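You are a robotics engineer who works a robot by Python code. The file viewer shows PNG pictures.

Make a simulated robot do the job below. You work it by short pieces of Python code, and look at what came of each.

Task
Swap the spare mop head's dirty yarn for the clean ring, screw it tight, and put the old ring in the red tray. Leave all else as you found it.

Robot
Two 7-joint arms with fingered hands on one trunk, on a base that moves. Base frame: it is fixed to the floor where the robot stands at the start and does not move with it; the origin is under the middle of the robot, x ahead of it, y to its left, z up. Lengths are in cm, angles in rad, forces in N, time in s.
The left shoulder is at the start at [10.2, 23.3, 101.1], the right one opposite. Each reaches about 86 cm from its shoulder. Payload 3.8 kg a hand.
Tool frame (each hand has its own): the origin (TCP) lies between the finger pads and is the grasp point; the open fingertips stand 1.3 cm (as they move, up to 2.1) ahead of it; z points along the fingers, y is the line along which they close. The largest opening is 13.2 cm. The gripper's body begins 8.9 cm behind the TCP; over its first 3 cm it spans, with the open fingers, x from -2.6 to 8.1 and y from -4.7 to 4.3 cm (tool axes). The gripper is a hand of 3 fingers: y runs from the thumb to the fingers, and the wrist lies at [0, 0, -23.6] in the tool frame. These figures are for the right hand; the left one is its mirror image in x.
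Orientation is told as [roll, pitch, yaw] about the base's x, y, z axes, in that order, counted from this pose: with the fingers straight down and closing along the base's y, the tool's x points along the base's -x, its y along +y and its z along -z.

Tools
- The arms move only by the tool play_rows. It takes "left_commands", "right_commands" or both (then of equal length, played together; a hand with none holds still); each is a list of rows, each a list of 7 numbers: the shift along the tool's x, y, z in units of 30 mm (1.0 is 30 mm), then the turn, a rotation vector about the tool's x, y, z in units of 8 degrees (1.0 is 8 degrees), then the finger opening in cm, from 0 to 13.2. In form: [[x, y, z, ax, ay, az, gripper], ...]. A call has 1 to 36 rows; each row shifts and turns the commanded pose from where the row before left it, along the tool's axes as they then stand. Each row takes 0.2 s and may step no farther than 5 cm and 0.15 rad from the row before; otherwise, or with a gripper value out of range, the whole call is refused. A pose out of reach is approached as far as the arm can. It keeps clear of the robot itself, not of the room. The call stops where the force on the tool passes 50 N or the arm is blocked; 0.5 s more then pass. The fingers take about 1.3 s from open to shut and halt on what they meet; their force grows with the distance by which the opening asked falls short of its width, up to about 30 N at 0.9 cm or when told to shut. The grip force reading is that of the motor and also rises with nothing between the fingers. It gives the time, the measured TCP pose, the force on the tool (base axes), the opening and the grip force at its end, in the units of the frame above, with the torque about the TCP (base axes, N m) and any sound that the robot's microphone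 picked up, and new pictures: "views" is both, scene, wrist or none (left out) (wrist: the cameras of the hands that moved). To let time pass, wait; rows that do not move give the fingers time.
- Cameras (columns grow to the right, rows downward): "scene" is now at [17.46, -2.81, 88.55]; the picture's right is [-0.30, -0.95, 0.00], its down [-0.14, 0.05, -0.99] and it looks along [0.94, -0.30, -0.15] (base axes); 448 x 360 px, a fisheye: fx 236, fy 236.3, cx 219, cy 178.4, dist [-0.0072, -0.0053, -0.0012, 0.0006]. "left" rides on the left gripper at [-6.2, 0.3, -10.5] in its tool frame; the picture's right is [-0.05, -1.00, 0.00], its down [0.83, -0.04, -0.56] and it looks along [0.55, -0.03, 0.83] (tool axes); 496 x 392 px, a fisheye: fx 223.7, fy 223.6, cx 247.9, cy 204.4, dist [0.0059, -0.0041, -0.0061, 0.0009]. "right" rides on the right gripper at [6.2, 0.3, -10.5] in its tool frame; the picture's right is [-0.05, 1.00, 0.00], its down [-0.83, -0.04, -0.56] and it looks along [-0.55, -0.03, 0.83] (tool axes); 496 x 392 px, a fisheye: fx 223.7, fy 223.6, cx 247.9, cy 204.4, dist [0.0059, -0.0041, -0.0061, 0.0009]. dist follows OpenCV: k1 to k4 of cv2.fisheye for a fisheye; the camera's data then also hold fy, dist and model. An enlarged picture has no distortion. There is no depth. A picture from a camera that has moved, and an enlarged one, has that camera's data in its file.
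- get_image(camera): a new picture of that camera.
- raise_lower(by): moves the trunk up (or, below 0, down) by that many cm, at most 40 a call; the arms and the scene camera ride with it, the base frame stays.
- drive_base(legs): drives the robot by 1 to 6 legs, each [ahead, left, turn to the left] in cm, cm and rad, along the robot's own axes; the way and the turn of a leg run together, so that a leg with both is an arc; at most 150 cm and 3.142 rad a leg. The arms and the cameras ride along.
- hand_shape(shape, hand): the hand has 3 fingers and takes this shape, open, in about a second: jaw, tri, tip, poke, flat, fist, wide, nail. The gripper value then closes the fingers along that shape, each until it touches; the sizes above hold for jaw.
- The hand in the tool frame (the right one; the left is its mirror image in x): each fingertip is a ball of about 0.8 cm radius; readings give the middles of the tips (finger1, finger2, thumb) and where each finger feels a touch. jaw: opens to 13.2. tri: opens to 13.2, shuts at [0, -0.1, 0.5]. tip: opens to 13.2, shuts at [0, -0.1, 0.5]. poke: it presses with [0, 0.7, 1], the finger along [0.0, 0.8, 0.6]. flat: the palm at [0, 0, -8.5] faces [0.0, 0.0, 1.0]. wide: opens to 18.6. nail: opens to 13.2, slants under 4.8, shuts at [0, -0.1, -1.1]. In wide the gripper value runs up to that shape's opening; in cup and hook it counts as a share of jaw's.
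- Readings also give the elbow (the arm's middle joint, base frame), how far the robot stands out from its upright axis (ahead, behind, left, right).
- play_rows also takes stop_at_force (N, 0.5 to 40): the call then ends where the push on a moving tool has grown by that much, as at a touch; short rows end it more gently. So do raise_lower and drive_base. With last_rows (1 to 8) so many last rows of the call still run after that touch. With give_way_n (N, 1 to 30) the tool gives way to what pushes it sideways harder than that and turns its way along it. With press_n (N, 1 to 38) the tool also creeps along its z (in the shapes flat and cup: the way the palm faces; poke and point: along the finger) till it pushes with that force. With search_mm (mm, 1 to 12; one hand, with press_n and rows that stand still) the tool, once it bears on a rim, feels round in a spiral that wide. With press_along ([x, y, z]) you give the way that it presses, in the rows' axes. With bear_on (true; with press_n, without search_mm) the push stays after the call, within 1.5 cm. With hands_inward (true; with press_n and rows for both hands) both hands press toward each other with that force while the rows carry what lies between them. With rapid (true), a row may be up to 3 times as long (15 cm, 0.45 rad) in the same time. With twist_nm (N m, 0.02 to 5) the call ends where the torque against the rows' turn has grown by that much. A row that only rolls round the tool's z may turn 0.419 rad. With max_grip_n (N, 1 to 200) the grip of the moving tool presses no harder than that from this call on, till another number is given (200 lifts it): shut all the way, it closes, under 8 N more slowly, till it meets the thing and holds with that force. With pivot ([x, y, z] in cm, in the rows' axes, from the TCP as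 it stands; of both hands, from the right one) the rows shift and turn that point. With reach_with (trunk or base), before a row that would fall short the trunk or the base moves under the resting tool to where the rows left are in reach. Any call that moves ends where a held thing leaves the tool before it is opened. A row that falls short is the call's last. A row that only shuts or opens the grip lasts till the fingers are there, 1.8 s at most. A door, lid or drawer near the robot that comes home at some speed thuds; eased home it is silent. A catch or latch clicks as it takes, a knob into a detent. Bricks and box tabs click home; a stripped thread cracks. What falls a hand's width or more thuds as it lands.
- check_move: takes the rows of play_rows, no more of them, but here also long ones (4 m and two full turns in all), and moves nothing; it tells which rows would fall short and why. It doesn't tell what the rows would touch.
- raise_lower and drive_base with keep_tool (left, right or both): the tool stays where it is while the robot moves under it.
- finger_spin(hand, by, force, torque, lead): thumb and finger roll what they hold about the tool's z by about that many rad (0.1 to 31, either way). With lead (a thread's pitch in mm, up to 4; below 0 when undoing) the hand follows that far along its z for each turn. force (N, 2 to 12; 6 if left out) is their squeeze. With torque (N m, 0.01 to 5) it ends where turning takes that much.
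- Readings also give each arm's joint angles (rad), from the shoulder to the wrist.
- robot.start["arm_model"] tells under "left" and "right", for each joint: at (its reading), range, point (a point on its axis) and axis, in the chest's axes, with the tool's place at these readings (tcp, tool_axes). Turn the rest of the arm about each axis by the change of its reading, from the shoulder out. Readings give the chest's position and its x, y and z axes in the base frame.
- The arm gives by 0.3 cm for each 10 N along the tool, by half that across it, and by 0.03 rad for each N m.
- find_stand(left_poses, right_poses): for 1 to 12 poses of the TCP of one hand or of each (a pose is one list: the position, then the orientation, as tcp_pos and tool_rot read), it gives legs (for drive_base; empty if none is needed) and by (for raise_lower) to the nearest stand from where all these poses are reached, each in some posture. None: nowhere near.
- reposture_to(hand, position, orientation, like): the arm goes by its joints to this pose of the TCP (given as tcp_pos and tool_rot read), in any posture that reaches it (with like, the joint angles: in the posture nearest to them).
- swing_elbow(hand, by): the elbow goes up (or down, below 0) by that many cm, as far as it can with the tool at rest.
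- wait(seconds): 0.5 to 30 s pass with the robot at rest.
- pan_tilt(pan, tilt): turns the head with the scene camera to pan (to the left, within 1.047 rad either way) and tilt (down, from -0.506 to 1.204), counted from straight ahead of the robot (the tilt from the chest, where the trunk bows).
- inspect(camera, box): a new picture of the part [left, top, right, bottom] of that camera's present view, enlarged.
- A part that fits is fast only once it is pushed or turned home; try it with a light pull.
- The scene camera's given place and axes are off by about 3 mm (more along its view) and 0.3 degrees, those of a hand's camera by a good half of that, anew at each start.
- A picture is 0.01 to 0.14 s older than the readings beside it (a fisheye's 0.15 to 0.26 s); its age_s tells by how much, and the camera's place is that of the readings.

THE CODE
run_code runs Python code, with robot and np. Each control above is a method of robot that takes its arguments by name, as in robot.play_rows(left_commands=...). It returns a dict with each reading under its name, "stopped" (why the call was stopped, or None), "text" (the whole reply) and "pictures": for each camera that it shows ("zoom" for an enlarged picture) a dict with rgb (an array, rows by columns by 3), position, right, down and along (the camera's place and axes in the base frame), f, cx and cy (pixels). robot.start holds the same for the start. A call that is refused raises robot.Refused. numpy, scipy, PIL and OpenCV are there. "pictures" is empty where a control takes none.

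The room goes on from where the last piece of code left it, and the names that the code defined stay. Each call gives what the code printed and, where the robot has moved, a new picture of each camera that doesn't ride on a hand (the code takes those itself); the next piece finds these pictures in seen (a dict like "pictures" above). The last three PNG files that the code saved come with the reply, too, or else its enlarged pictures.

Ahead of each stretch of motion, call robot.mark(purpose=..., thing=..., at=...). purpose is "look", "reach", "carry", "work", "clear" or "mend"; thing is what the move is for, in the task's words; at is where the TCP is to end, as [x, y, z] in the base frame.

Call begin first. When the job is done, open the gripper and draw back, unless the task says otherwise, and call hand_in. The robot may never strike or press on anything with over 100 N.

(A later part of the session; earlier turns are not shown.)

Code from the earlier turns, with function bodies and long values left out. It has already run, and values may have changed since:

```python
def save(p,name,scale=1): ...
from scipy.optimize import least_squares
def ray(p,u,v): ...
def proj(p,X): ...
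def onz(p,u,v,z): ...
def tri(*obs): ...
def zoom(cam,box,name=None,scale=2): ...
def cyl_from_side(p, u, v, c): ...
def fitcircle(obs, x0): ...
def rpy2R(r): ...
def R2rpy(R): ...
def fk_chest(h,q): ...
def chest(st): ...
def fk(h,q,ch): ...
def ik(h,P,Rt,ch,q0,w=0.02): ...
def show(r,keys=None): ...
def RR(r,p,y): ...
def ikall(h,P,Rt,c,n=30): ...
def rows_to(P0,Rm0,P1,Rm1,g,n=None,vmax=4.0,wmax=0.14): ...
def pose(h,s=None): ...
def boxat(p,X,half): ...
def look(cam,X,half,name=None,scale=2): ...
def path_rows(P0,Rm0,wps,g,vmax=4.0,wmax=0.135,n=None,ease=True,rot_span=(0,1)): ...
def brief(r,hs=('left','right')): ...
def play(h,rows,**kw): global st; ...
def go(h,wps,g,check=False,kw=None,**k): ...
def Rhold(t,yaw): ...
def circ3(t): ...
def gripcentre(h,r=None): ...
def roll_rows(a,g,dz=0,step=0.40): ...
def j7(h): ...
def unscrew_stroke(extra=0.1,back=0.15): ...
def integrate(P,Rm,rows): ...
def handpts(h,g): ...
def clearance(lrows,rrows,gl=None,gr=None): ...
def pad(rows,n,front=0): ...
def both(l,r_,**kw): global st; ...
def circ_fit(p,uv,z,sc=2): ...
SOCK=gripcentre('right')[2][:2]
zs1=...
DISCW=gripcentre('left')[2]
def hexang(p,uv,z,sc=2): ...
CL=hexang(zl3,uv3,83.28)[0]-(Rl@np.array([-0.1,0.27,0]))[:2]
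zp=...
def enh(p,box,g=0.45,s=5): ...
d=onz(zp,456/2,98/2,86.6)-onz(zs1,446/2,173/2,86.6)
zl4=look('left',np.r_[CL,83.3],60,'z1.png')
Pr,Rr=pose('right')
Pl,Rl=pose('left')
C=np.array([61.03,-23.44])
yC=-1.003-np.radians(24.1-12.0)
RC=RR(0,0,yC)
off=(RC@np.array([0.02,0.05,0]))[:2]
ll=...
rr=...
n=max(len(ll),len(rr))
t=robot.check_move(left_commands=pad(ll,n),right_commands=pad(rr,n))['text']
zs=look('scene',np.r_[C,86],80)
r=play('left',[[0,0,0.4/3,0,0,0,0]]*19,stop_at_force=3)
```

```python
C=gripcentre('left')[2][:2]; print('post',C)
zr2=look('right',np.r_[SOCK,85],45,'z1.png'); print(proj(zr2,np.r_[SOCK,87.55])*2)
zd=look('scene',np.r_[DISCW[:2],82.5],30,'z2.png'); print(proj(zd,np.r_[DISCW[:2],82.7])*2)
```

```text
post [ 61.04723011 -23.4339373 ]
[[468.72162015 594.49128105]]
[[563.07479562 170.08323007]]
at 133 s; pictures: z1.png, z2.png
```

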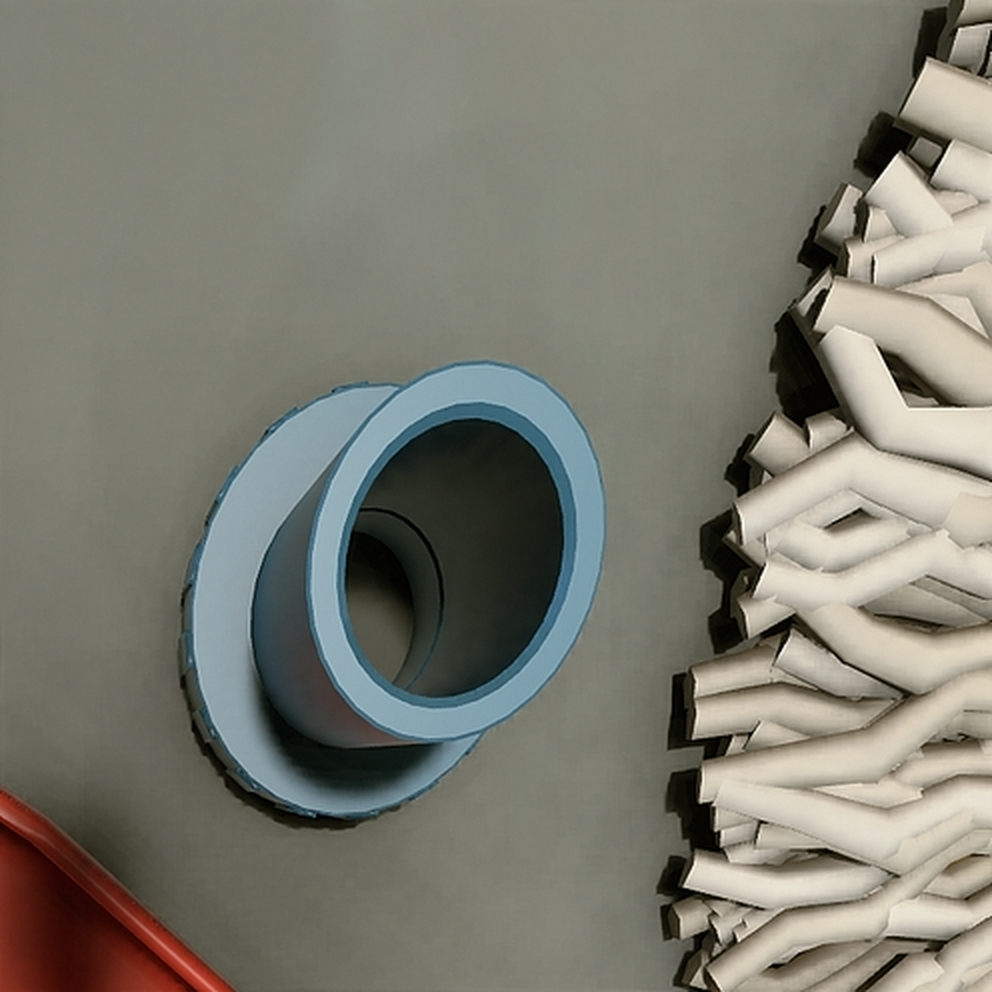

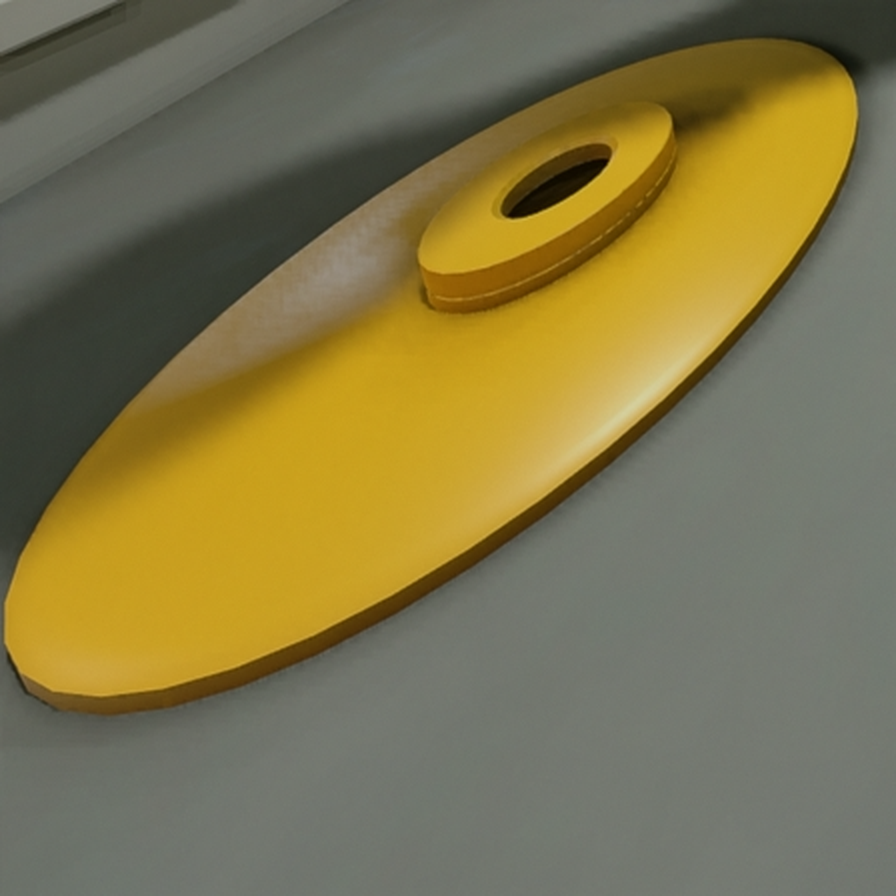

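```python
f=circ_fit(zr2,[(308,585),(606,515),(485,361),(428,744),(370,410),(570,400),(550,665),(340,693)],87.6); print(f, onz(zd,553/2,181/2,82.75))
SK=(f[0]+SOCK)/2
Pr,Rr=pose('right'); Pl,Rl=pose('left')
robot.mark(purpose='clear',thing='clean yarn ring',at=[C[0],C[1],89])
r=play('left',[[0,0,0,0,0,0,6.5]])
D=np.array([53.35,3.9])
ll=path_rows(Pl,Rl,[(Pl+[0,0,4],Rl),(np.r_[C*0.8+D*0.2,90],Rl),(np.r_[C*0.12+D*0.88,88.5],Rl),(np.r_[D,85.5],Rl),(np.r_[D,82.8],Rl)],7.6,vmax=3.5,n=15)
RS=RR(0,0,-0.9)
rr=pad(path_rows(Pr,Rr,[(np.r_[SK+[0.1,-1],92],RS),(np.r_[SK,89],RS),(np.r_[SK,85.45],RS)],5.5,n=9),15,front=5)
n=max(len(ll),len(rr)); t=robot.check_move(left_commands=pad(ll,n),right_commands=pad(rr,n))['text']; print(t,clearance(pad(ll,n),pad(rr,n)))
if t.startswith('every') and clearance(pad(ll,n),pad(rr,n)).min()>2:
    robot.mark(purpose='reach',thing='yellow disc (left hand), screw socket (right hand)',at=[D[0],D[1],82.8])
    r=both(ll,rr); brief(r)
    if not r['stopped']:
        r=both([[0,0,0,0,0,0,0]],[[0,0,0,0,0,0,0]],max_grip_n=20); brief(r); print(gripcentre('left'),gripcentre('right'))
    zp2=look('scene',np.r_[C,84],28,'z1.png'); zl7=look('left',np.r_[D,82.8],70,'z2.png')
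```

```text
(array([ 46.977, -33.299]), 1.547) [53.00508555  3.84299363 82.75      ]
every row is in reach
left fingertips at the last pose, as now bent (base frame): [[57.4, 4.1, 82.3], [56.6, 6.4, 82.3], [49.4, 2.4, 82.4]]
right fingertips at the last pose, as now bent (base frame): [[49.3, -30.2, 84.9], [50.9, -32.0, 84.9], [44.1, -35.8, 85.0]] [ 9.4  9.1  9.9 11.9 13.8 14.8 15.  15.7 16.9 18.4 20.3 22.7 24.  23.9
 23.8]
t 137.3 stopped None
  left_tcp_pos: [53.3, 3.91, 82.83]
  left_tool_rot: [-0.002, 0.0, -1.216]
  left_force: [-0.6, -0.2, 0.6]
  left_moment: [0.05, 0.01, 0.02]
  left_opening: 7.47
  left_grasp_force: 0.1
  left_fingertips: [[-1.25, 4.59, 0.61], [1.26, 4.55, 0.51], [-0.03, -4.75, 0.37]]
  left_joint angles: [1.81, 1.061, -1.555, 2.121, -1.639, 1.279, -1.326]
  left_elbow: [47.31, 31.56, 115.23]
  right_tcp_pos: [47.1, -33.38, 85.44]
  right_tool_rot: [0.001, 0.001, -0.901]
  right_force: [0.5, -0.7, -0.7]
  right_moment: [-0.03, 0.03, 0.01]
  right_opening: 5.47
  right_grasp_force: 0.0
  right_fingertips: [[1.19, 3.59, 0.65], [-1.22, 3.54, 0.49], [0.05, -3.57, 0.41]]
  right_joint angles: [1.255, 1.447, -0.949, 2.414, -1.663, 1.492, -2.532]
  right_elbow: [35.8, -60.71, 111.51]
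  left joints allow a turn about the tool's z of: [1.571, -4.363]
  right joints allow a turn about the tool's z of: [5.585, -0.349]
t 139.0 stopped None
  left_tcp_pos: [53.3, 3.89, 82.82]
  left_tool_rot: [-0.002, 0.0, -1.216]
  left_force: [0.2, 0.2, -0.3]
  left_mean force: [0.0, 0.01, 0.16]
  left_moment: [0.01, -0.02, -0.01]
  left_opening: 4.48
  left_grasp_force: 19.7
  left_fingertips: [[-1.17, 3.01, 0.49], [1.25, 3.01, 0.46], [-0.05, -3.13, 0.43]]
  left_touch: [[-0.82, 2.43, 0.52], [0.85, 2.51, 0.51], [0.07, -2.36, 0.34]]
  left_joint angles: [1.81, 1.061, -1.555, 2.122, -1.639, 1.279, -1.325]
  left_elbow: [47.33, 31.81, 115.13]
  right_tcp_pos: [47.1, -33.4, 85.44]
  right_tool_rot: [0.001, 0.001, -0.901]
  right_force: [0.2, 1.4, 0.3]
  right_mean force: [0.16, -0.24, 0.3]
  right_moment: [-0.01, 0.01, 0.0]
  right_opening: 2.16
  right_grasp_force: 20.2
  right_fingertips: [[1.23, 1.8, 0.46], [-1.13, 2.1, 0.48], [-0.01, -1.97, 0.4]]
  right_touch: [[0.83, 1.32, 0.51], [-0.92, 1.57, 0.52], [-0.02, -1.29, 0.28]]
  right_joint angles: [1.255, 1.447, -0.949, 2.414, -1.663, 1.492, -2.532]
  right_elbow: [35.8, -60.71, 111.51]
  left joints allow a turn about the tool's z of: [1.571, -4.363]
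  right joints allow a turn about the tool's z of: [5.585, -0.349]
(array([0.04      , 0.05856678]), np.float64(3.1898366855047344), array([53.34102299,  3.94785471, 82.81988287])) (array([-0.17583017,  0.17346934]), np.float64(2.14987452039757), array([ 47.34515095, -33.43014752,  85.43999764]))
at 139 s; pictures: scene, z1.png, z2.png
```

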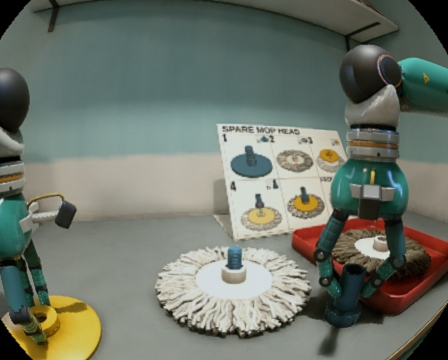

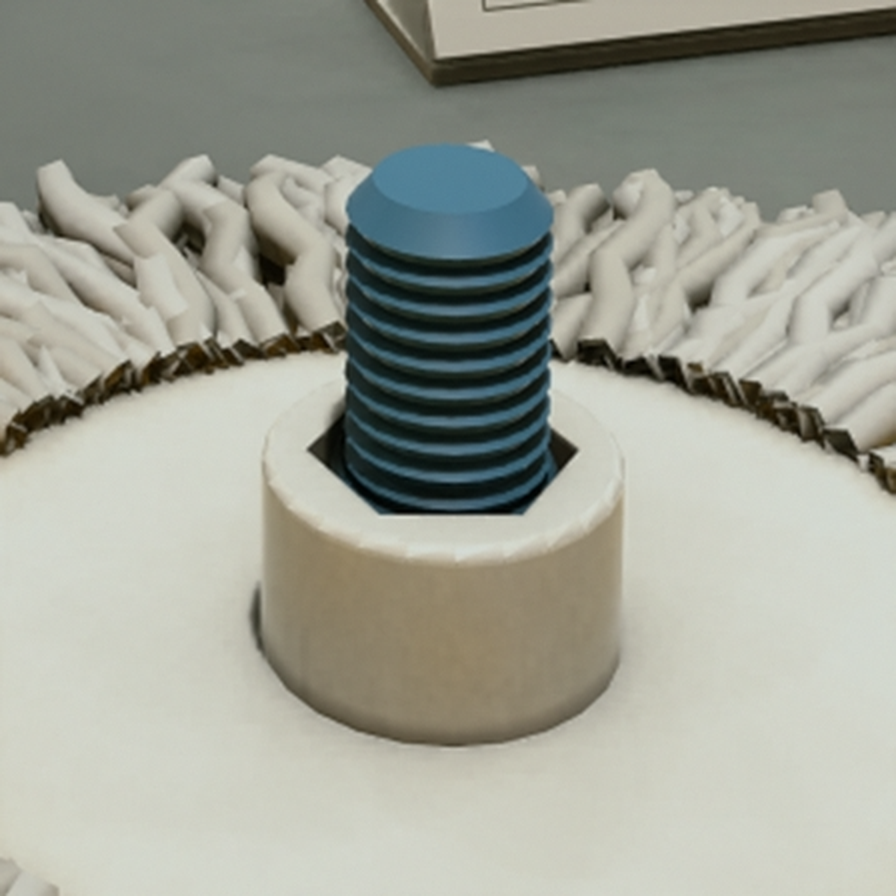

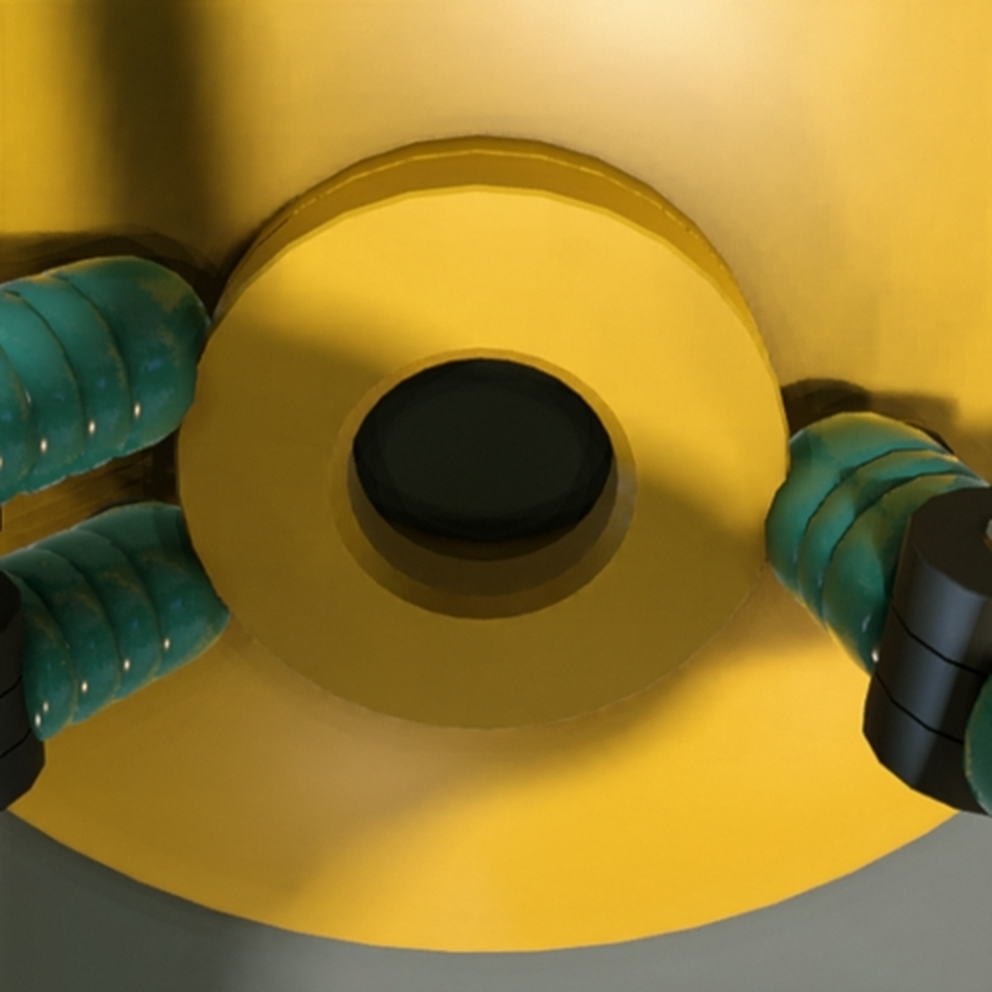

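```python
print('post',onz(zp2,450/2,180/2,86.6).round(2),'before',onz(zp,456/2,98/2,86.6).round(2))
C=C+(onz(zp2,450/2,180/2,86.6)-onz(zp,456/2,98/2,86.6))[:2]*0.5
Pl,Rl=pose('left'); off=(Rl@np.r_[gripcentre('left')[0],0])[:2]
ll=path_rows(Pl,Rl,[(Pl+[0.2,-0.6,3.5],Rl),(np.r_[D*0.65+C*0.35,90.2],Rl),(np.r_[D*0.1+C*0.9,91.2],Rl),(np.r_[C-off,89.8],Rl)],0,vmax=3.3,n=14)
t=robot.check_move(left_commands=ll)['text']; print(t, clearance(ll,[[0]*7]*len(ll),gl=4.6).min())
robot.mark(purpose='carry',thing='yellow disc',at=[C[0],C[1],84.9])
r=play('left',ll); brief(r,('left',)); print(C,gripcentre('left'))
if not r['stopped']:
    e=np.r_[C-gripcentre('left')[2][:2],0]; Pl,Rl=pose('left'); e=Rl.T@e
    rows=[[float(e[0]/3),float(e[1]/3),0.4/3,0,0,0,0]]+[[0,0,0.4/3,0,0,0,0]]*13
    r=play('left',rows,stop_at_force=3); brief(r,('left',))
look('left',np.r_[C,r['left_tcp_pos'][2]],70,'z1.png'); look('scene',np.r_[C,84],70,'z2.png');
```

```text
post [ 61.07 -23.55  86.6 ] before [ 61.11 -23.63  86.6 ]
every row is in reach
left fingertips at the last pose, as now bent (base frame): [[64.2, -23.6, 89.3], [63.4, -21.3, 89.3], [58.0, -24.6, 89.5]] 4.0
t 142.3 stopped None
  left_tcp_pos: [60.92, -23.35, 89.78]
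  left_tool_rot: [0.0, 0.0, -1.216]
  left_force: [-0.3, -0.6, -0.3]
  left_moment: [-0.02, 0.02, -0.04]
  left_opening: 4.44
  left_grasp_force: 19.8
  left_fingertips: [[-1.17, 3.01, 0.49], [1.21, 2.82, 0.47], [0.05, -2.98, 0.33]]
  left_touch: [[-0.87, 2.54, 0.49], [0.81, 2.48, 0.49], [0.1, -2.42, 0.29]]
  left_joint angles: [2.065, 0.225, -1.435, 1.127, -1.426, 1.471, -1.459]
  left_elbow: [50.84, 4.45, 115.86]
  left joints allow a turn about the tool's z of: [1.396, -4.538]
[ 61.02856029 -23.39465209] (array([-0.20575269,  0.08715054]), np.float64(3.0777949668582973), array([ 61.07320092, -23.5126618 ,  89.78      ]))
t 145.6 stopped stopped in row 14 (left hand): the force on the tool changed by as much as was asked; the commanded pose now lies on the row's line, as far along as the tool got
  left_tcp_pos: [60.94, -23.33, 84.96]
  left_tool_rot: [0.0, -0.002, -1.215]
  left_force: [0.2, 0.5, 0.1]
  left_moment: [0.0, -0.01, 0.0]
  left_opening: 4.44
  left_grasp_force: 20.0
  left_fingertips: [[-1.17, 3.01, 0.49], [1.21, 2.82, 0.47], [0.05, -2.98, 0.33]]
  left_touch: [[-0.91, 2.55, 0.49], [0.79, 2.56, 0.54], [0.08, -2.44, 0.33]]
  left_joint angles: [1.993, 0.197, -1.478, 1.114, -1.477, 1.403, -1.461]
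  left_elbow: [51.08, 4.62, 113.27]
  left joints allow a turn about the tool's z of: [1.396, -4.538]
  stopped in row 14 (left hand): the force on the tool changed by as much as was asked; the commanded pose now lies on the row's line, as far along as the tool got
at 146 s; pictures: scene, z1.png, z2.png
```

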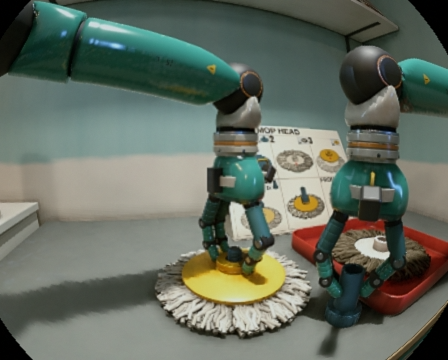

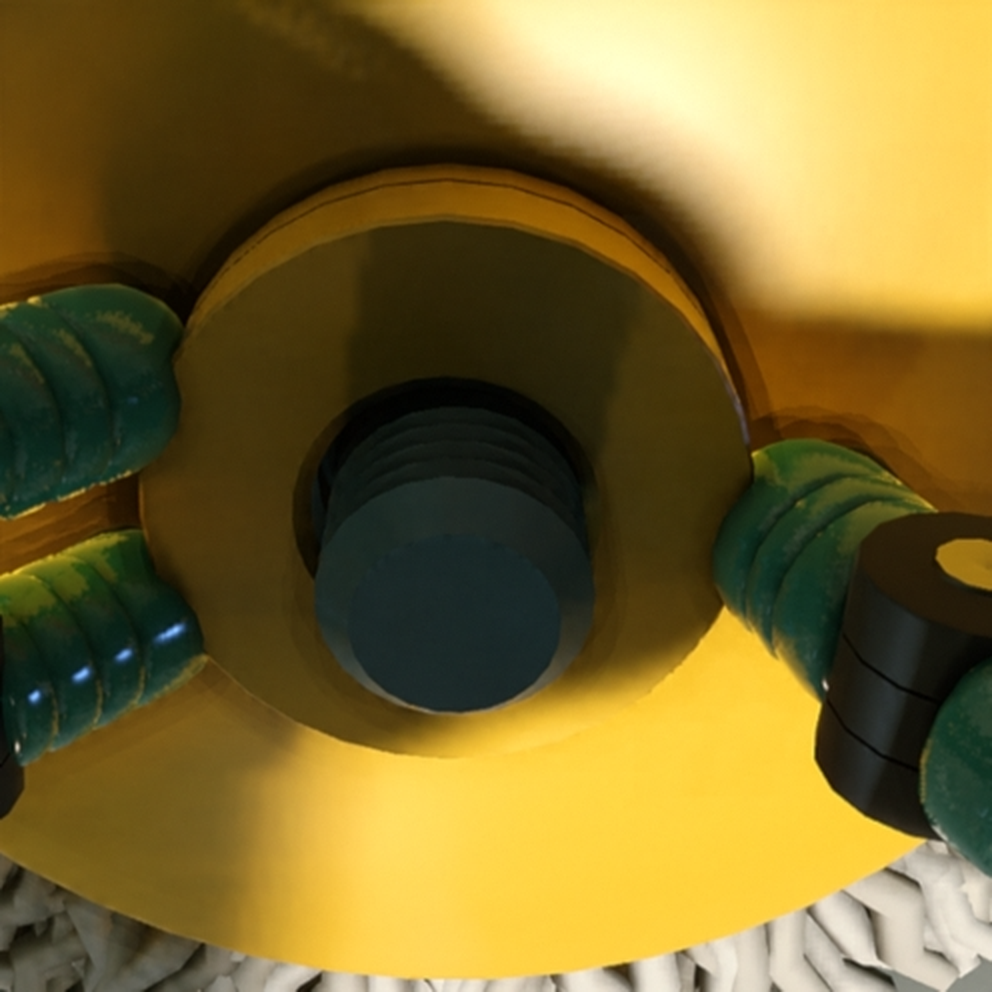

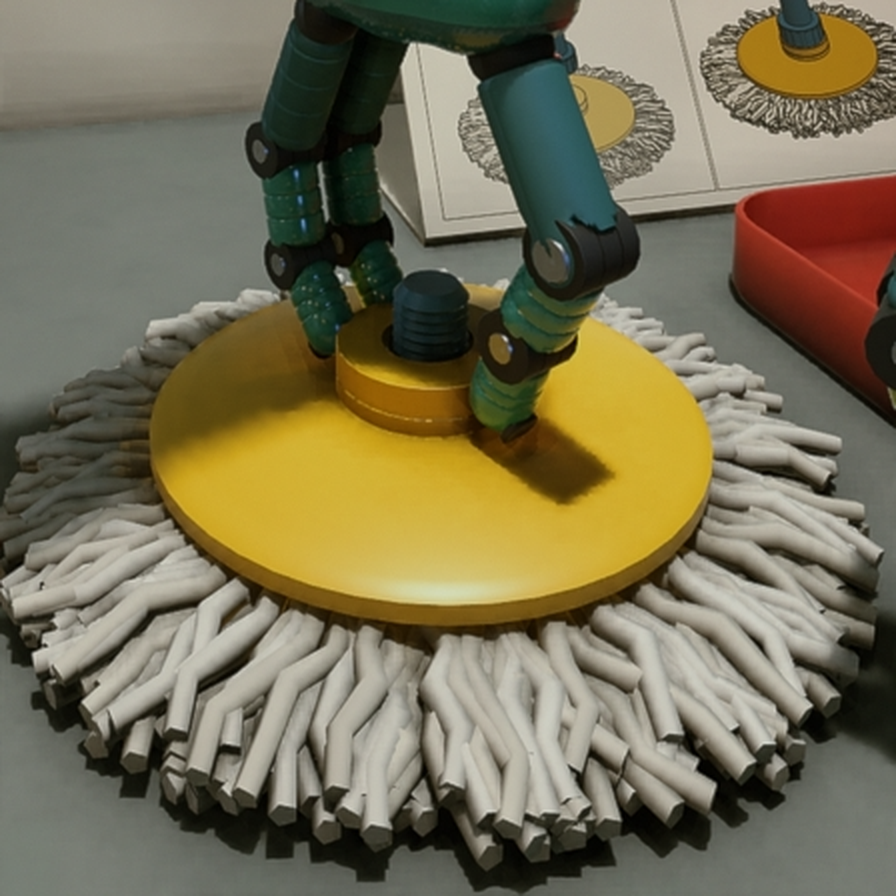

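```python
robot.mark(purpose='clear',thing='yellow disc',at=[C[0],C[1],89])
r=play('left',[[0,0,0,0,0,0,6.5]])
Pl,Rl=pose('left'); Pr,Rr=pose('right')
yawH=0.33; uH=np.array([-np.sin(yawH),np.cos(yawH),0]); RH=Rhold(np.radians(62),yawH)
PH=np.r_[C,84.05]+uH*5.05-RH@np.array([1.2,0,0.3])
ll=path_rows(Pl,Rl,[(Pl+[0,0,4],Rl),(np.r_[C,89.8]+uH*3.5,Rhold(np.radians(28),yawH)),(PH+[0,0,1.3],RH)],lambda t:6.5 if t<0.2 else 0,n=14)
RS=RR(0,0,-0.78)
rr=pad(path_rows(Pr,Rr,[(Pr+[0,0,4],Rr),(np.r_[C+[-9,-6.5],93],RS)],0,vmax=3,n=7),14,front=7)
n=max(len(ll),len(rr)); t=robot.check_move(left_commands=pad(ll,n),right_commands=pad(rr,n))['text']; print(t,clearance(pad(ll,n),pad(rr,n),gl=6.5))
if t.startswith('every') and clearance(pad(ll,n),pad(rr,n),gl=6.5).min()>2:
    robot.mark(purpose='reach',thing='spare mop head (to hold it down)',at=list(PH))
    r=both(ll,rr); brief(r)
zs2=look('scene',np.r_[C,85],30,'z1.png'); zs3=look('scene',np.r_[C+[-6,-4],89],80,'z2.png')
```

```text
every row is in reach
left fingertips at the last pose, as now bent (base frame): [[63.6, -18.6, 87.4], [63.2, -17.5, 85.3], [55.7, -20.6, 86.4]]
right fingertips at the last pose, as now bent (base frame): [[52.5, -27.7, 92.5], [54.4, -29.3, 92.5], [50.8, -31.2, 92.6]] [2.5 3.3 3.8 4.5 5.4 6.1 6.4 6.7 7.2 7.8 7.9 8.  7.4 7.1]
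t 150.0 stopped None
  left_tcp_pos: [59.49, -18.97, 86.64]
  left_tool_rot: [-0.002, -1.081, -1.236]
  left_force: [-0.2, 0.6, -0.2]
  left_moment: [-0.04, -0.01, 0.0]
  left_opening: 0.0
  left_grasp_force: 1.0
  left_fingertips: [[-1.18, 0.63, 0.48], [1.28, 0.39, 0.5], [0.03, -0.91, 0.5]]
  left_joint angles: [1.358, 0.836, -1.248, 1.995, -2.391, 0.456, -1.091]
  left_elbow: [46.44, 29.75, 101.36]
  right_tcp_pos: [52.13, -29.77, 92.98]
  right_tool_rot: [0.0, 0.0, -0.773]
  right_force: [-0.1, -0.2, -0.3]
  right_moment: [-0.01, 0.01, 0.03]
  right_opening: 2.19
  right_grasp_force: 20.2
  right_fingertips: [[1.23, 1.8, 0.46], [-1.2, 2.06, 0.51], [0.02, -1.85, 0.41]]
  right_touch: [[0.92, 1.3, 0.48], [-0.95, 1.61, 0.49], [0.02, -1.3, 0.39]]
  right_joint angles: [1.484, 1.292, -0.88, 2.232, -1.482, 1.693, -2.649]
  right_elbow: [41.15, -57.19, 112.47]
  left joints allow a turn about the tool's z of: [2.443, -5.061]
  right joints allow a turn about the tool's z of: [5.585, -0.349]
at 150 s; pictures: scene, z1.png, z2.png
```

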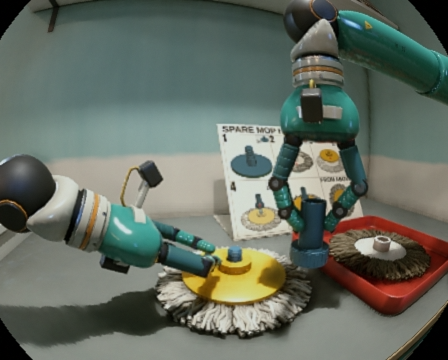

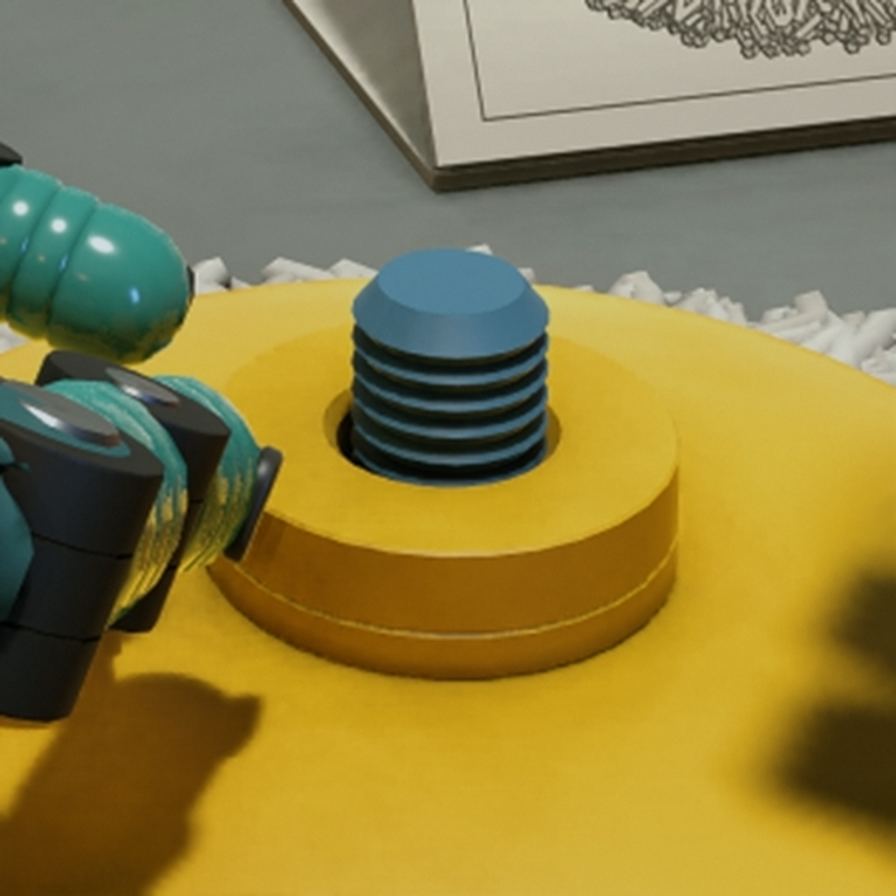

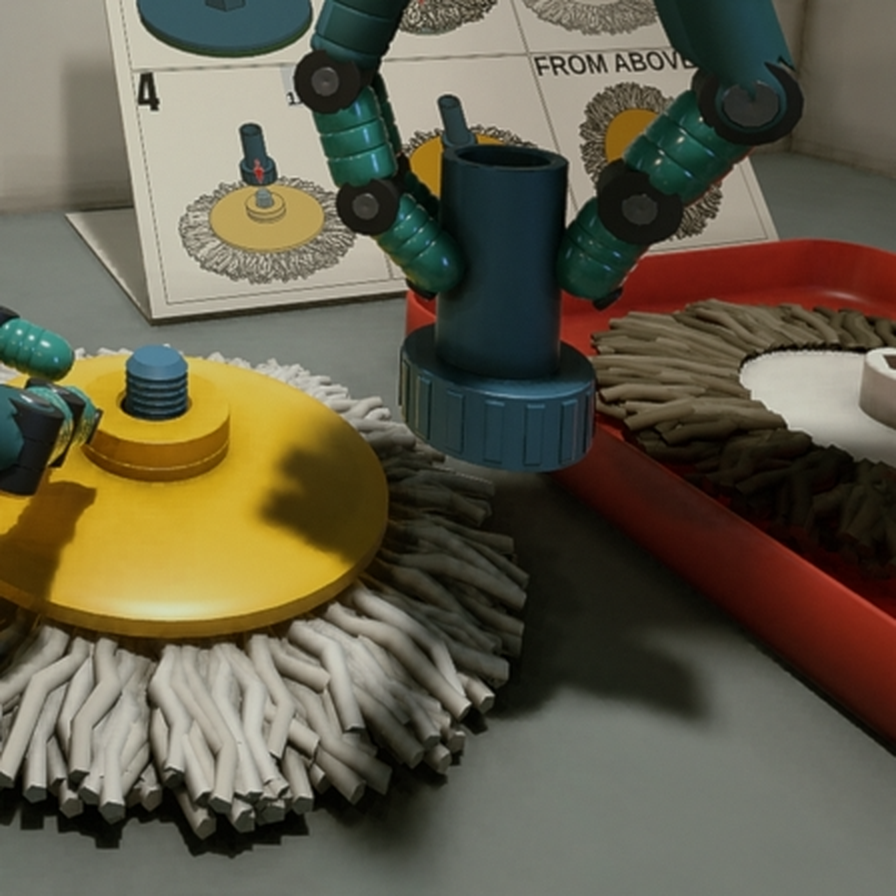

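```python
robot.mark(purpose='work',thing='spare mop head (hold it down)',at=list(PH))
P,Rm=pose('left')
r=play('left',[[0,0,0,0,0,0,0]]*4,press_n=16,press_along=[float(x) for x in Rm.T@np.array([0,0,-1.])],bear_on=True); brief(r,('left',))
zs4=look('scene',np.r_[C,85],30,'z1.png'); zr3=look('right',np.r_[C,86],40,'z2.png')
print(onz(zs2,450/2,281/2,86.6))
```

```text
t 151.2 stopped None
  left_tcp_pos: [59.57, -19.03, 85.3]
  left_tool_rot: [0.016, -1.096, -1.253]
  left_force: [1.9, 2.6, 16.1]
  left_mean force: [0.8, 0.79, 5.89]
  left_still pressing with: 16
  left_moment: [0.01, -0.03, 0.0]
  left_opening: 0.0
  left_grasp_force: 20.3
  left_fingertips: [[-1.16, 0.1, 0.37], [1.18, -0.01, 0.29], [0.03, -0.28, 0.22]]
  left_touch: [-, [1.29, -0.18, 0.96], -]
  left_joint angles: [1.323, 0.82, -1.25, 1.967, -2.421, 0.424, -1.11]
  left_elbow: [45.77, 29.76, 100.34]
  left joints allow a turn about the tool's z of: [2.443, -4.887]
[ 61.13950694 -23.57057518  86.6       ]
at 151 s; pictures: scene, z1.png, z2.png
```

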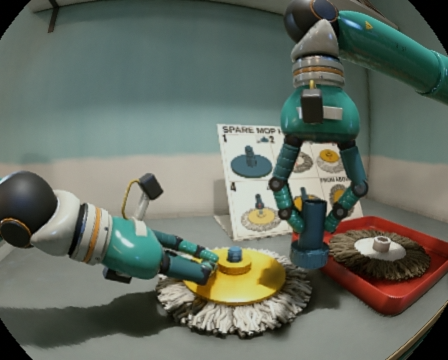

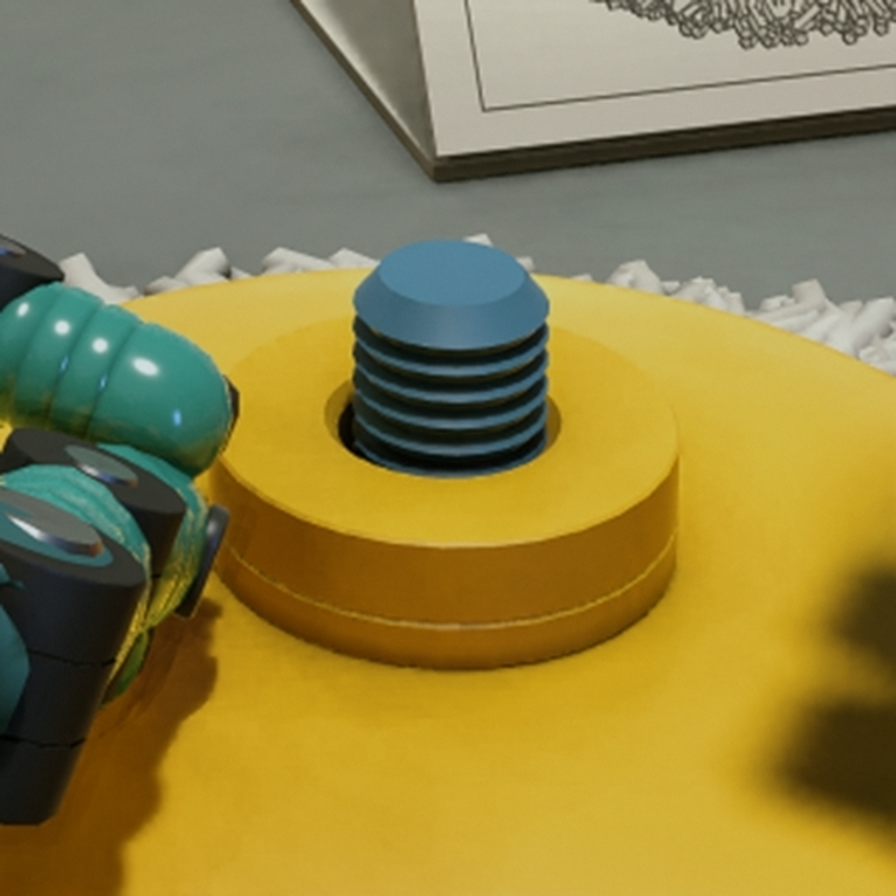

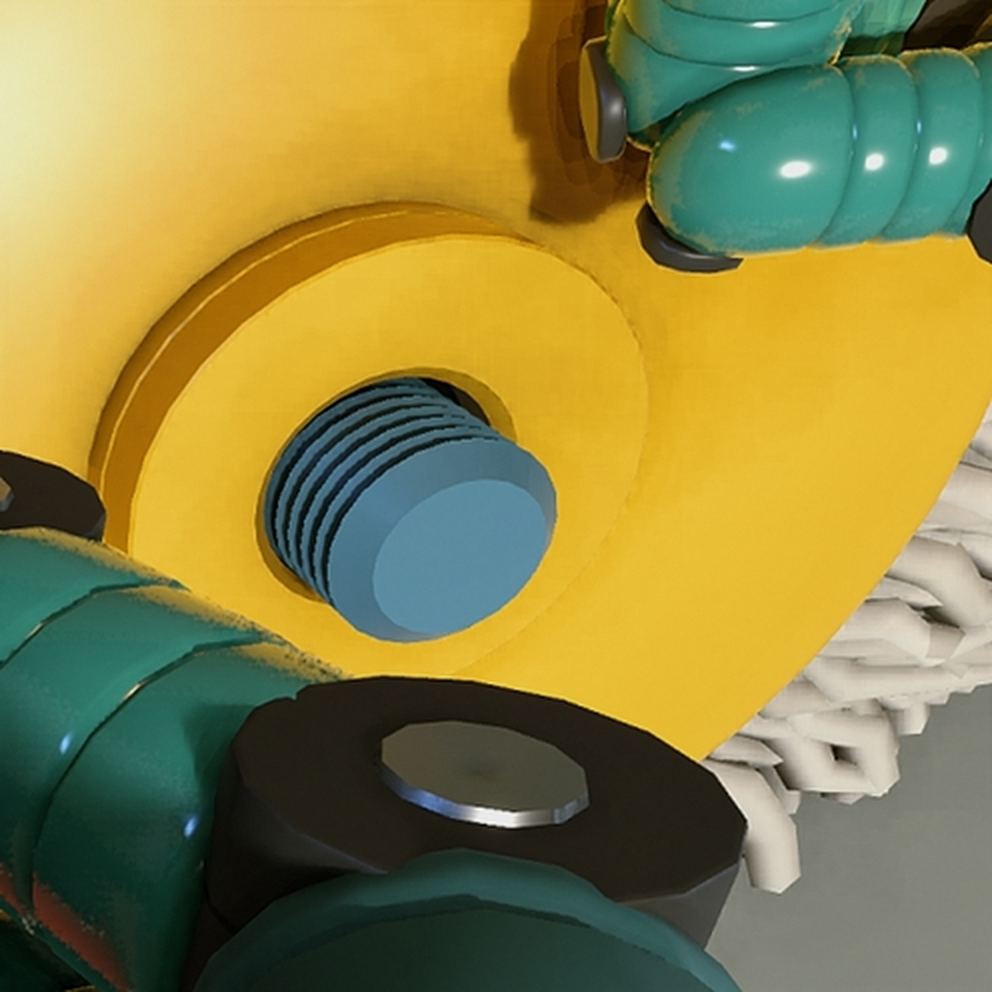

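```python
ps=onz(zs4,451/2,272/2,86.6); print(ps, onz(zr3,460/2,557/2,86.6))
C=ps[:2]+np.array([60.97-61.10,-23.30+23.53]); print(C)
cc=gripcentre('right')[0]; print(cc); off=(RS@np.r_[cc,0])[:2]
robot.mark(purpose='carry',thing='screw socket',at=[C[0],C[1],91.4])
r=go('right',[(np.r_[C-off+[-1.5,-1.1],93.4],RS),(np.r_[C-off,92.6],RS)],0,vmax=2.5,n=7); brief(r); print(gripcentre('right'))
zs5=look('scene',np.r_[C,89.5],45,'z1.png'); zr4=look('right',np.r_[C,90],80,'z2.png')
```

```text
[ 61.08545956 -23.54820002  86.6       ] [ 60.97635203 -23.21786547  86.6       ]
[ 60.95545956 -23.31820002]
[-0.16837748  0.21612583]
t 152.9 stopped None
  left_tcp_pos: [59.58, -19.05, 85.29]
  left_tool_rot: [0.016, -1.096, -1.253]
  left_force: [1.7, 1.6, 15.1]
  left_still pressing with: 16
  left_moment: [-0.03, -0.08, 0.0]
  left_opening: 0.0
  left_grasp_force: 20.1
  left_fingertips: [[-1.16, 0.1, 0.37], [1.18, -0.01, 0.29], [0.03, -0.28, 0.22]]
  left_touch: [-, [1.33, -0.22, 0.87], -]
  left_joint angles: [1.323, 0.819, -1.248, 1.967, -2.419, 0.426, -1.112]
  left_elbow: [45.85, 29.75, 100.12]
  right_tcp_pos: [60.62, -23.25, 92.59]
  right_tool_rot: [0.0, 0.0, -0.777]
  right_force: [0.0, 0.3, -0.7]
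  right_moment: [0.03, -0.01, -0.01]
  right_opening: 2.14
  right_grasp_force: 20.1
  right_fingertips: [[1.23, 1.8, 0.46], [-1.2, 2.06, 0.51], [0.0, -1.89, 0.31]]
  right_touch: [[0.89, 1.37, 0.45], [-0.88, 1.45, 0.44], [-0.03, -1.3, 0.34]]
  right_joint angles: [1.611, 0.99, -0.974, 1.857, -1.592, 1.751, -2.73]
  right_elbow: [47.67, -49.67, 110.89]
  right joints allow a turn about the tool's z of: [5.76, -0.175]
(array([-0.16837748,  0.21612583]), np.float64(2.112845706510166), array([ 60.89159177, -23.21395471,  92.59      ]))
at 153 s; pictures: scene, z1.png, z2.png
```

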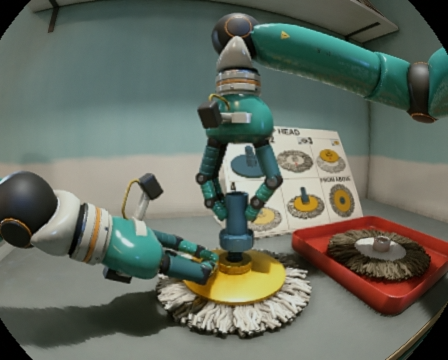

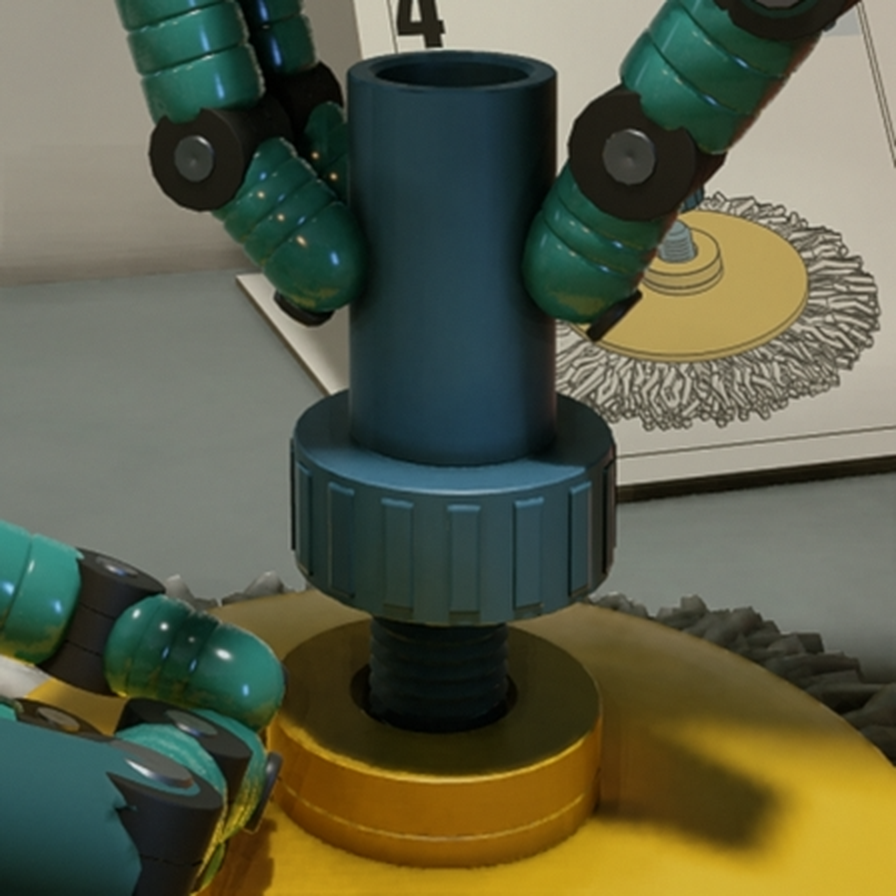

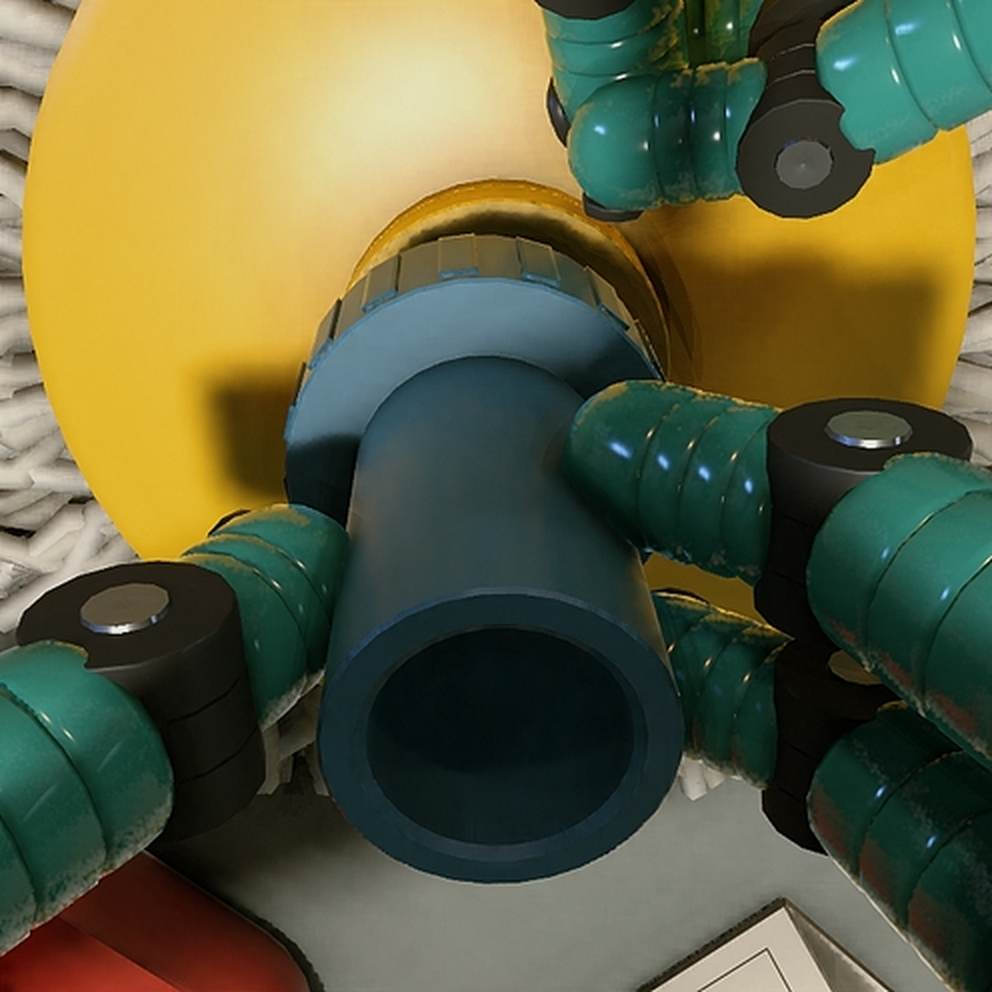

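```python
def fit_circle3(views,x0,r):
    def res(x):
        out=[]
        for p,uv in views:
            for u,v in uv:
                X=onz(p,u/2,v/2,x[2]); out.append(np.hypot(X[0]-x[0],X[1]-x[1])-r)
        return out
    s=least_squares(res,x0); return s.x.round(2),np.abs(s.fun).max().round(2)
topR=[(319,740),(682,738),(500,590),(498,882),(372,630),(628,630),(372,843),(625,842)]
colR=[(288,452),(480,279),(350,323),(618,323),(305,385),(560,292),(410,290)]
for z in (94.6,94.8,95.0): print('topR',z,circ_fit(zr4,topR,z),'scene',onz(zs5,452/2,70/2,z).round(2))
for z in (88.9,89.1,89.3): print('colR',z,circ_fit(zr4,colR,z),'scene',circ_fit(zs5,[(294,443),(613,445),(455,493),(360,483),(560,481),(330,403),(580,403)],z))
print('hub',circ_fit(zs5,[(602,700),(440,782),(330,762),(550,760),(540,640)],84.9), 'hubR', circ_fit(zr4,[(500,199),(420,217),(590,222),(650,290),(375,255)],84.9))
print('tube edges',[cyl_from_side(zs5,u/2,v/2,ps) for u,v in [(347,75),(557,75),(350,430),(556,430),(297,560),(612,560),(370,660),(510,660)]])
```

```text
topR 94.6 (array([ 60.838, -23.194]), 1.589) scene [ 62.04 -24.06  94.6 ]
topR 94.8 (array([ 60.734, -23.089]), 1.552) scene [ 61.2  -23.71  94.8 ]
topR 95.0 (array([ 60.629, -22.985]), 1.514) scene [ 60.35 -23.37  95.  ]
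colR 88.9 (array([ 60.746, -23.214]), 2.473) scene (array([ 61.608, -23.984]), 2.425)
colR 89.1 (array([ 60.684, -23.15 ]), 2.438) scene (array([ 61.145, -23.794]), 2.388)
colR 89.3 (array([ 60.623, -23.087]), 2.403) scene (array([ 60.681, -23.603]), 2.35)
hub (array([ 61.073, -23.444]), 2.587) hubR (array([ 60.986, -23.052]), 2.547)
tube edges [(np.float64(1.46), np.float64(94.75)), (np.float64(1.67), np.float64(94.81)), (np.float64(1.39), np.float64(89.17)), (np.float64(1.76), np.float64(89.28)), (np.float64(2.2), np.float64(87.07)), (np.float64(2.65), np.float64(87.27)), (np.float64(1.06), np.float64(85.4)), (np.float64(1.12), np.float64(85.48))]
at 153 s; pictures: none, as the robot has not moved
```

```python
Pr,Rr=pose('right'); e=Rr.T@np.array([0.2,0.13,0])
rows=[[float(e[0]/3),float(e[1]/3),0.15/3,0,0,0,0]]+[[0,0,0.2/3,0,0,0,0]]*9
r=play('right',rows,stop_at_force=3); brief(r,('right',))
zA=look('scene',np.r_[C,88.5],45,'z1.png')
```

```text
t 155.3 stopped stopped in row 10 (right hand): the force on the tool changed by as much as was asked; the commanded pose now lies on the row's line, as far along as the tool got
  right_tcp_pos: [60.81, -23.42, 91.05]
  right_tool_rot: [-0.001, 0.0, -0.785]
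  right_force: [-2.4, -2.8, 0.8]
  right_moment: [0.0, 0.0, 0.04]
  right_opening: 2.11
  right_grasp_force: 20.2
  right_fingertips: [[1.14, 1.73, 0.53], [-1.2, 2.06, 0.51], [0.0, -1.89, 0.31]]
  right_touch: [[0.98, 1.31, 0.5], [-0.86, 1.5, 0.47], [0.02, -1.42, 0.45]]
  right_joint angles: [1.59, 0.983, -0.988, 1.85, -1.618, 1.73, -2.733]
  right_elbow: [47.35, -49.64, 110.3]
  right joints allow a turn about the tool's z of: [5.76, -0.175]
  stopped in row 10 (right hand): the force on the tool changed by as much as was asked; the commanded pose now lies on the row's line, as far along as the tool got
at 155 s; pictures: scene, z1.png
```

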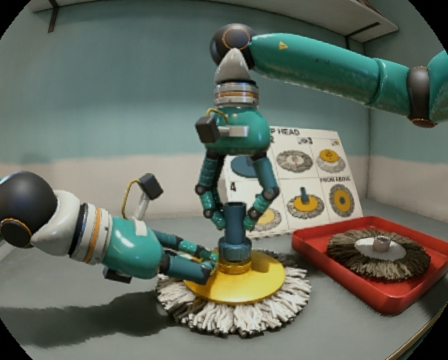

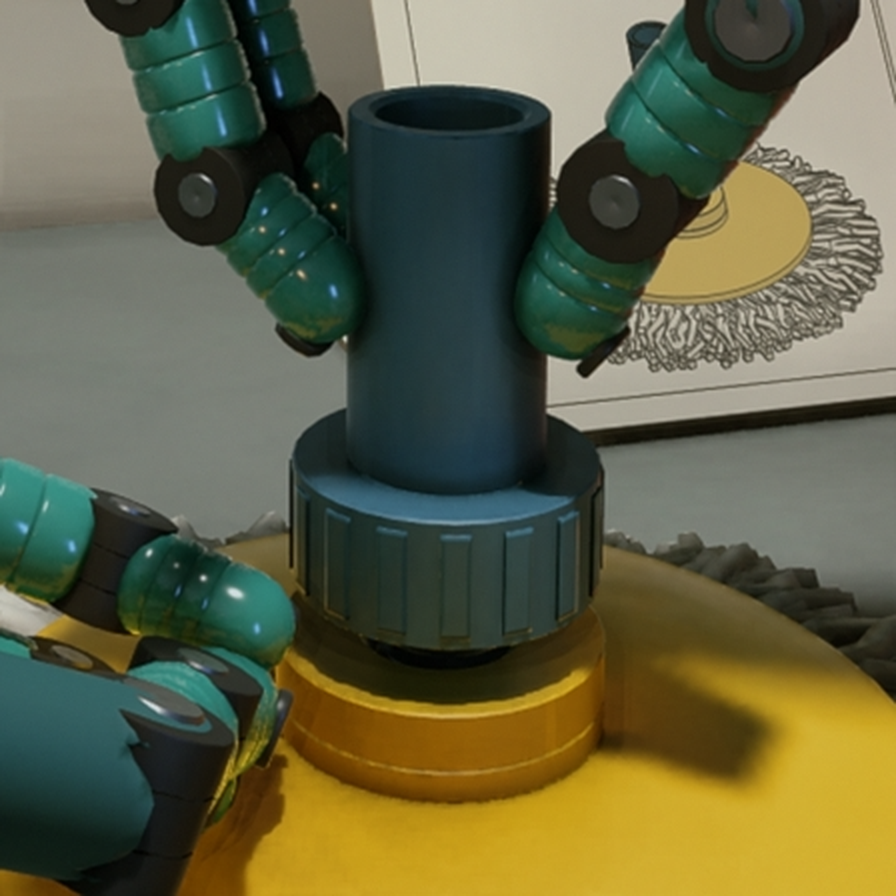

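```python
robot.mark(purpose='work',thing='screw socket (screw on)',at=[60.9,-23.35,90.35])
cc,_,W=gripcentre('right'); print(cc,W)
a=2.8-j7('right')
r=play('right',roll_rows(a,0,dz=0.0),pivot=[float(cc[0]*0.9),float(cc[1]*0.9),0],press_n=3,twist_nm=0.15,max_grip_n=14); brief(r); print(gripcentre('right'))
zB=look('scene',np.r_[C,88.5],45)
save({'rgb':np.hstack([zA['rgb'],zB['rgb']])},'z1.png',2)
```

```text
[-0.27116819  0.18489827] [ 61.13251189 -23.4808737   91.0498151 ]
t 159.1 stopped None
  left_tcp_pos: [59.54, -19.03, 85.28]
  left_tool_rot: [0.016, -1.096, -1.253]
  left_force: [1.3, 1.8, 16.3]
  left_still pressing with: 16
  left_moment: [-0.03, -0.02, -0.03]
  left_opening: 0.0
  left_grasp_force: 20.2
  left_fingertips: [[-1.16, 0.1, 0.37], [1.18, -0.01, 0.29], [0.03, -0.28, 0.22]]
  left_touch: [-, [1.37, -0.23, 0.87], -]
  left_joint angles: [1.323, 0.82, -1.25, 1.967, -2.419, 0.421, -1.112]
  left_elbow: [45.8, 29.73, 100.1]
  right_tcp_pos: [60.93, -23.57, 90.8]
  right_tool_rot: [-0.004, -0.004, -0.03]
  right_force: [-0.1, -2.1, 1.4]
  right_moment: [-0.04, 0.01, 0.08]
  right_opening: 2.18
  right_grasp_force: 13.8
  right_fingertips: [[1.14, 1.73, 0.53], [-1.2, 2.06, 0.51], [0.0, -1.89, 0.31]]
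  right_touch: [[0.8, 1.25, 0.53], [-0.88, 1.48, 0.51], [0.01, -1.27, 0.4]]
  right_joint angles: [1.475, 0.911, -0.824, 1.847, -1.712, 1.852, 2.78]
  right_elbow: [47.23, -48.88, 106.68]
  right joints allow a turn about the tool's z of: [0.175, -5.76]
(array([-0.27116819,  0.18489827]), np.float64(2.092542716892972), array([ 61.20659304, -23.39332026,  90.80034508]))
at 159 s; pictures: scene, z1.png
```

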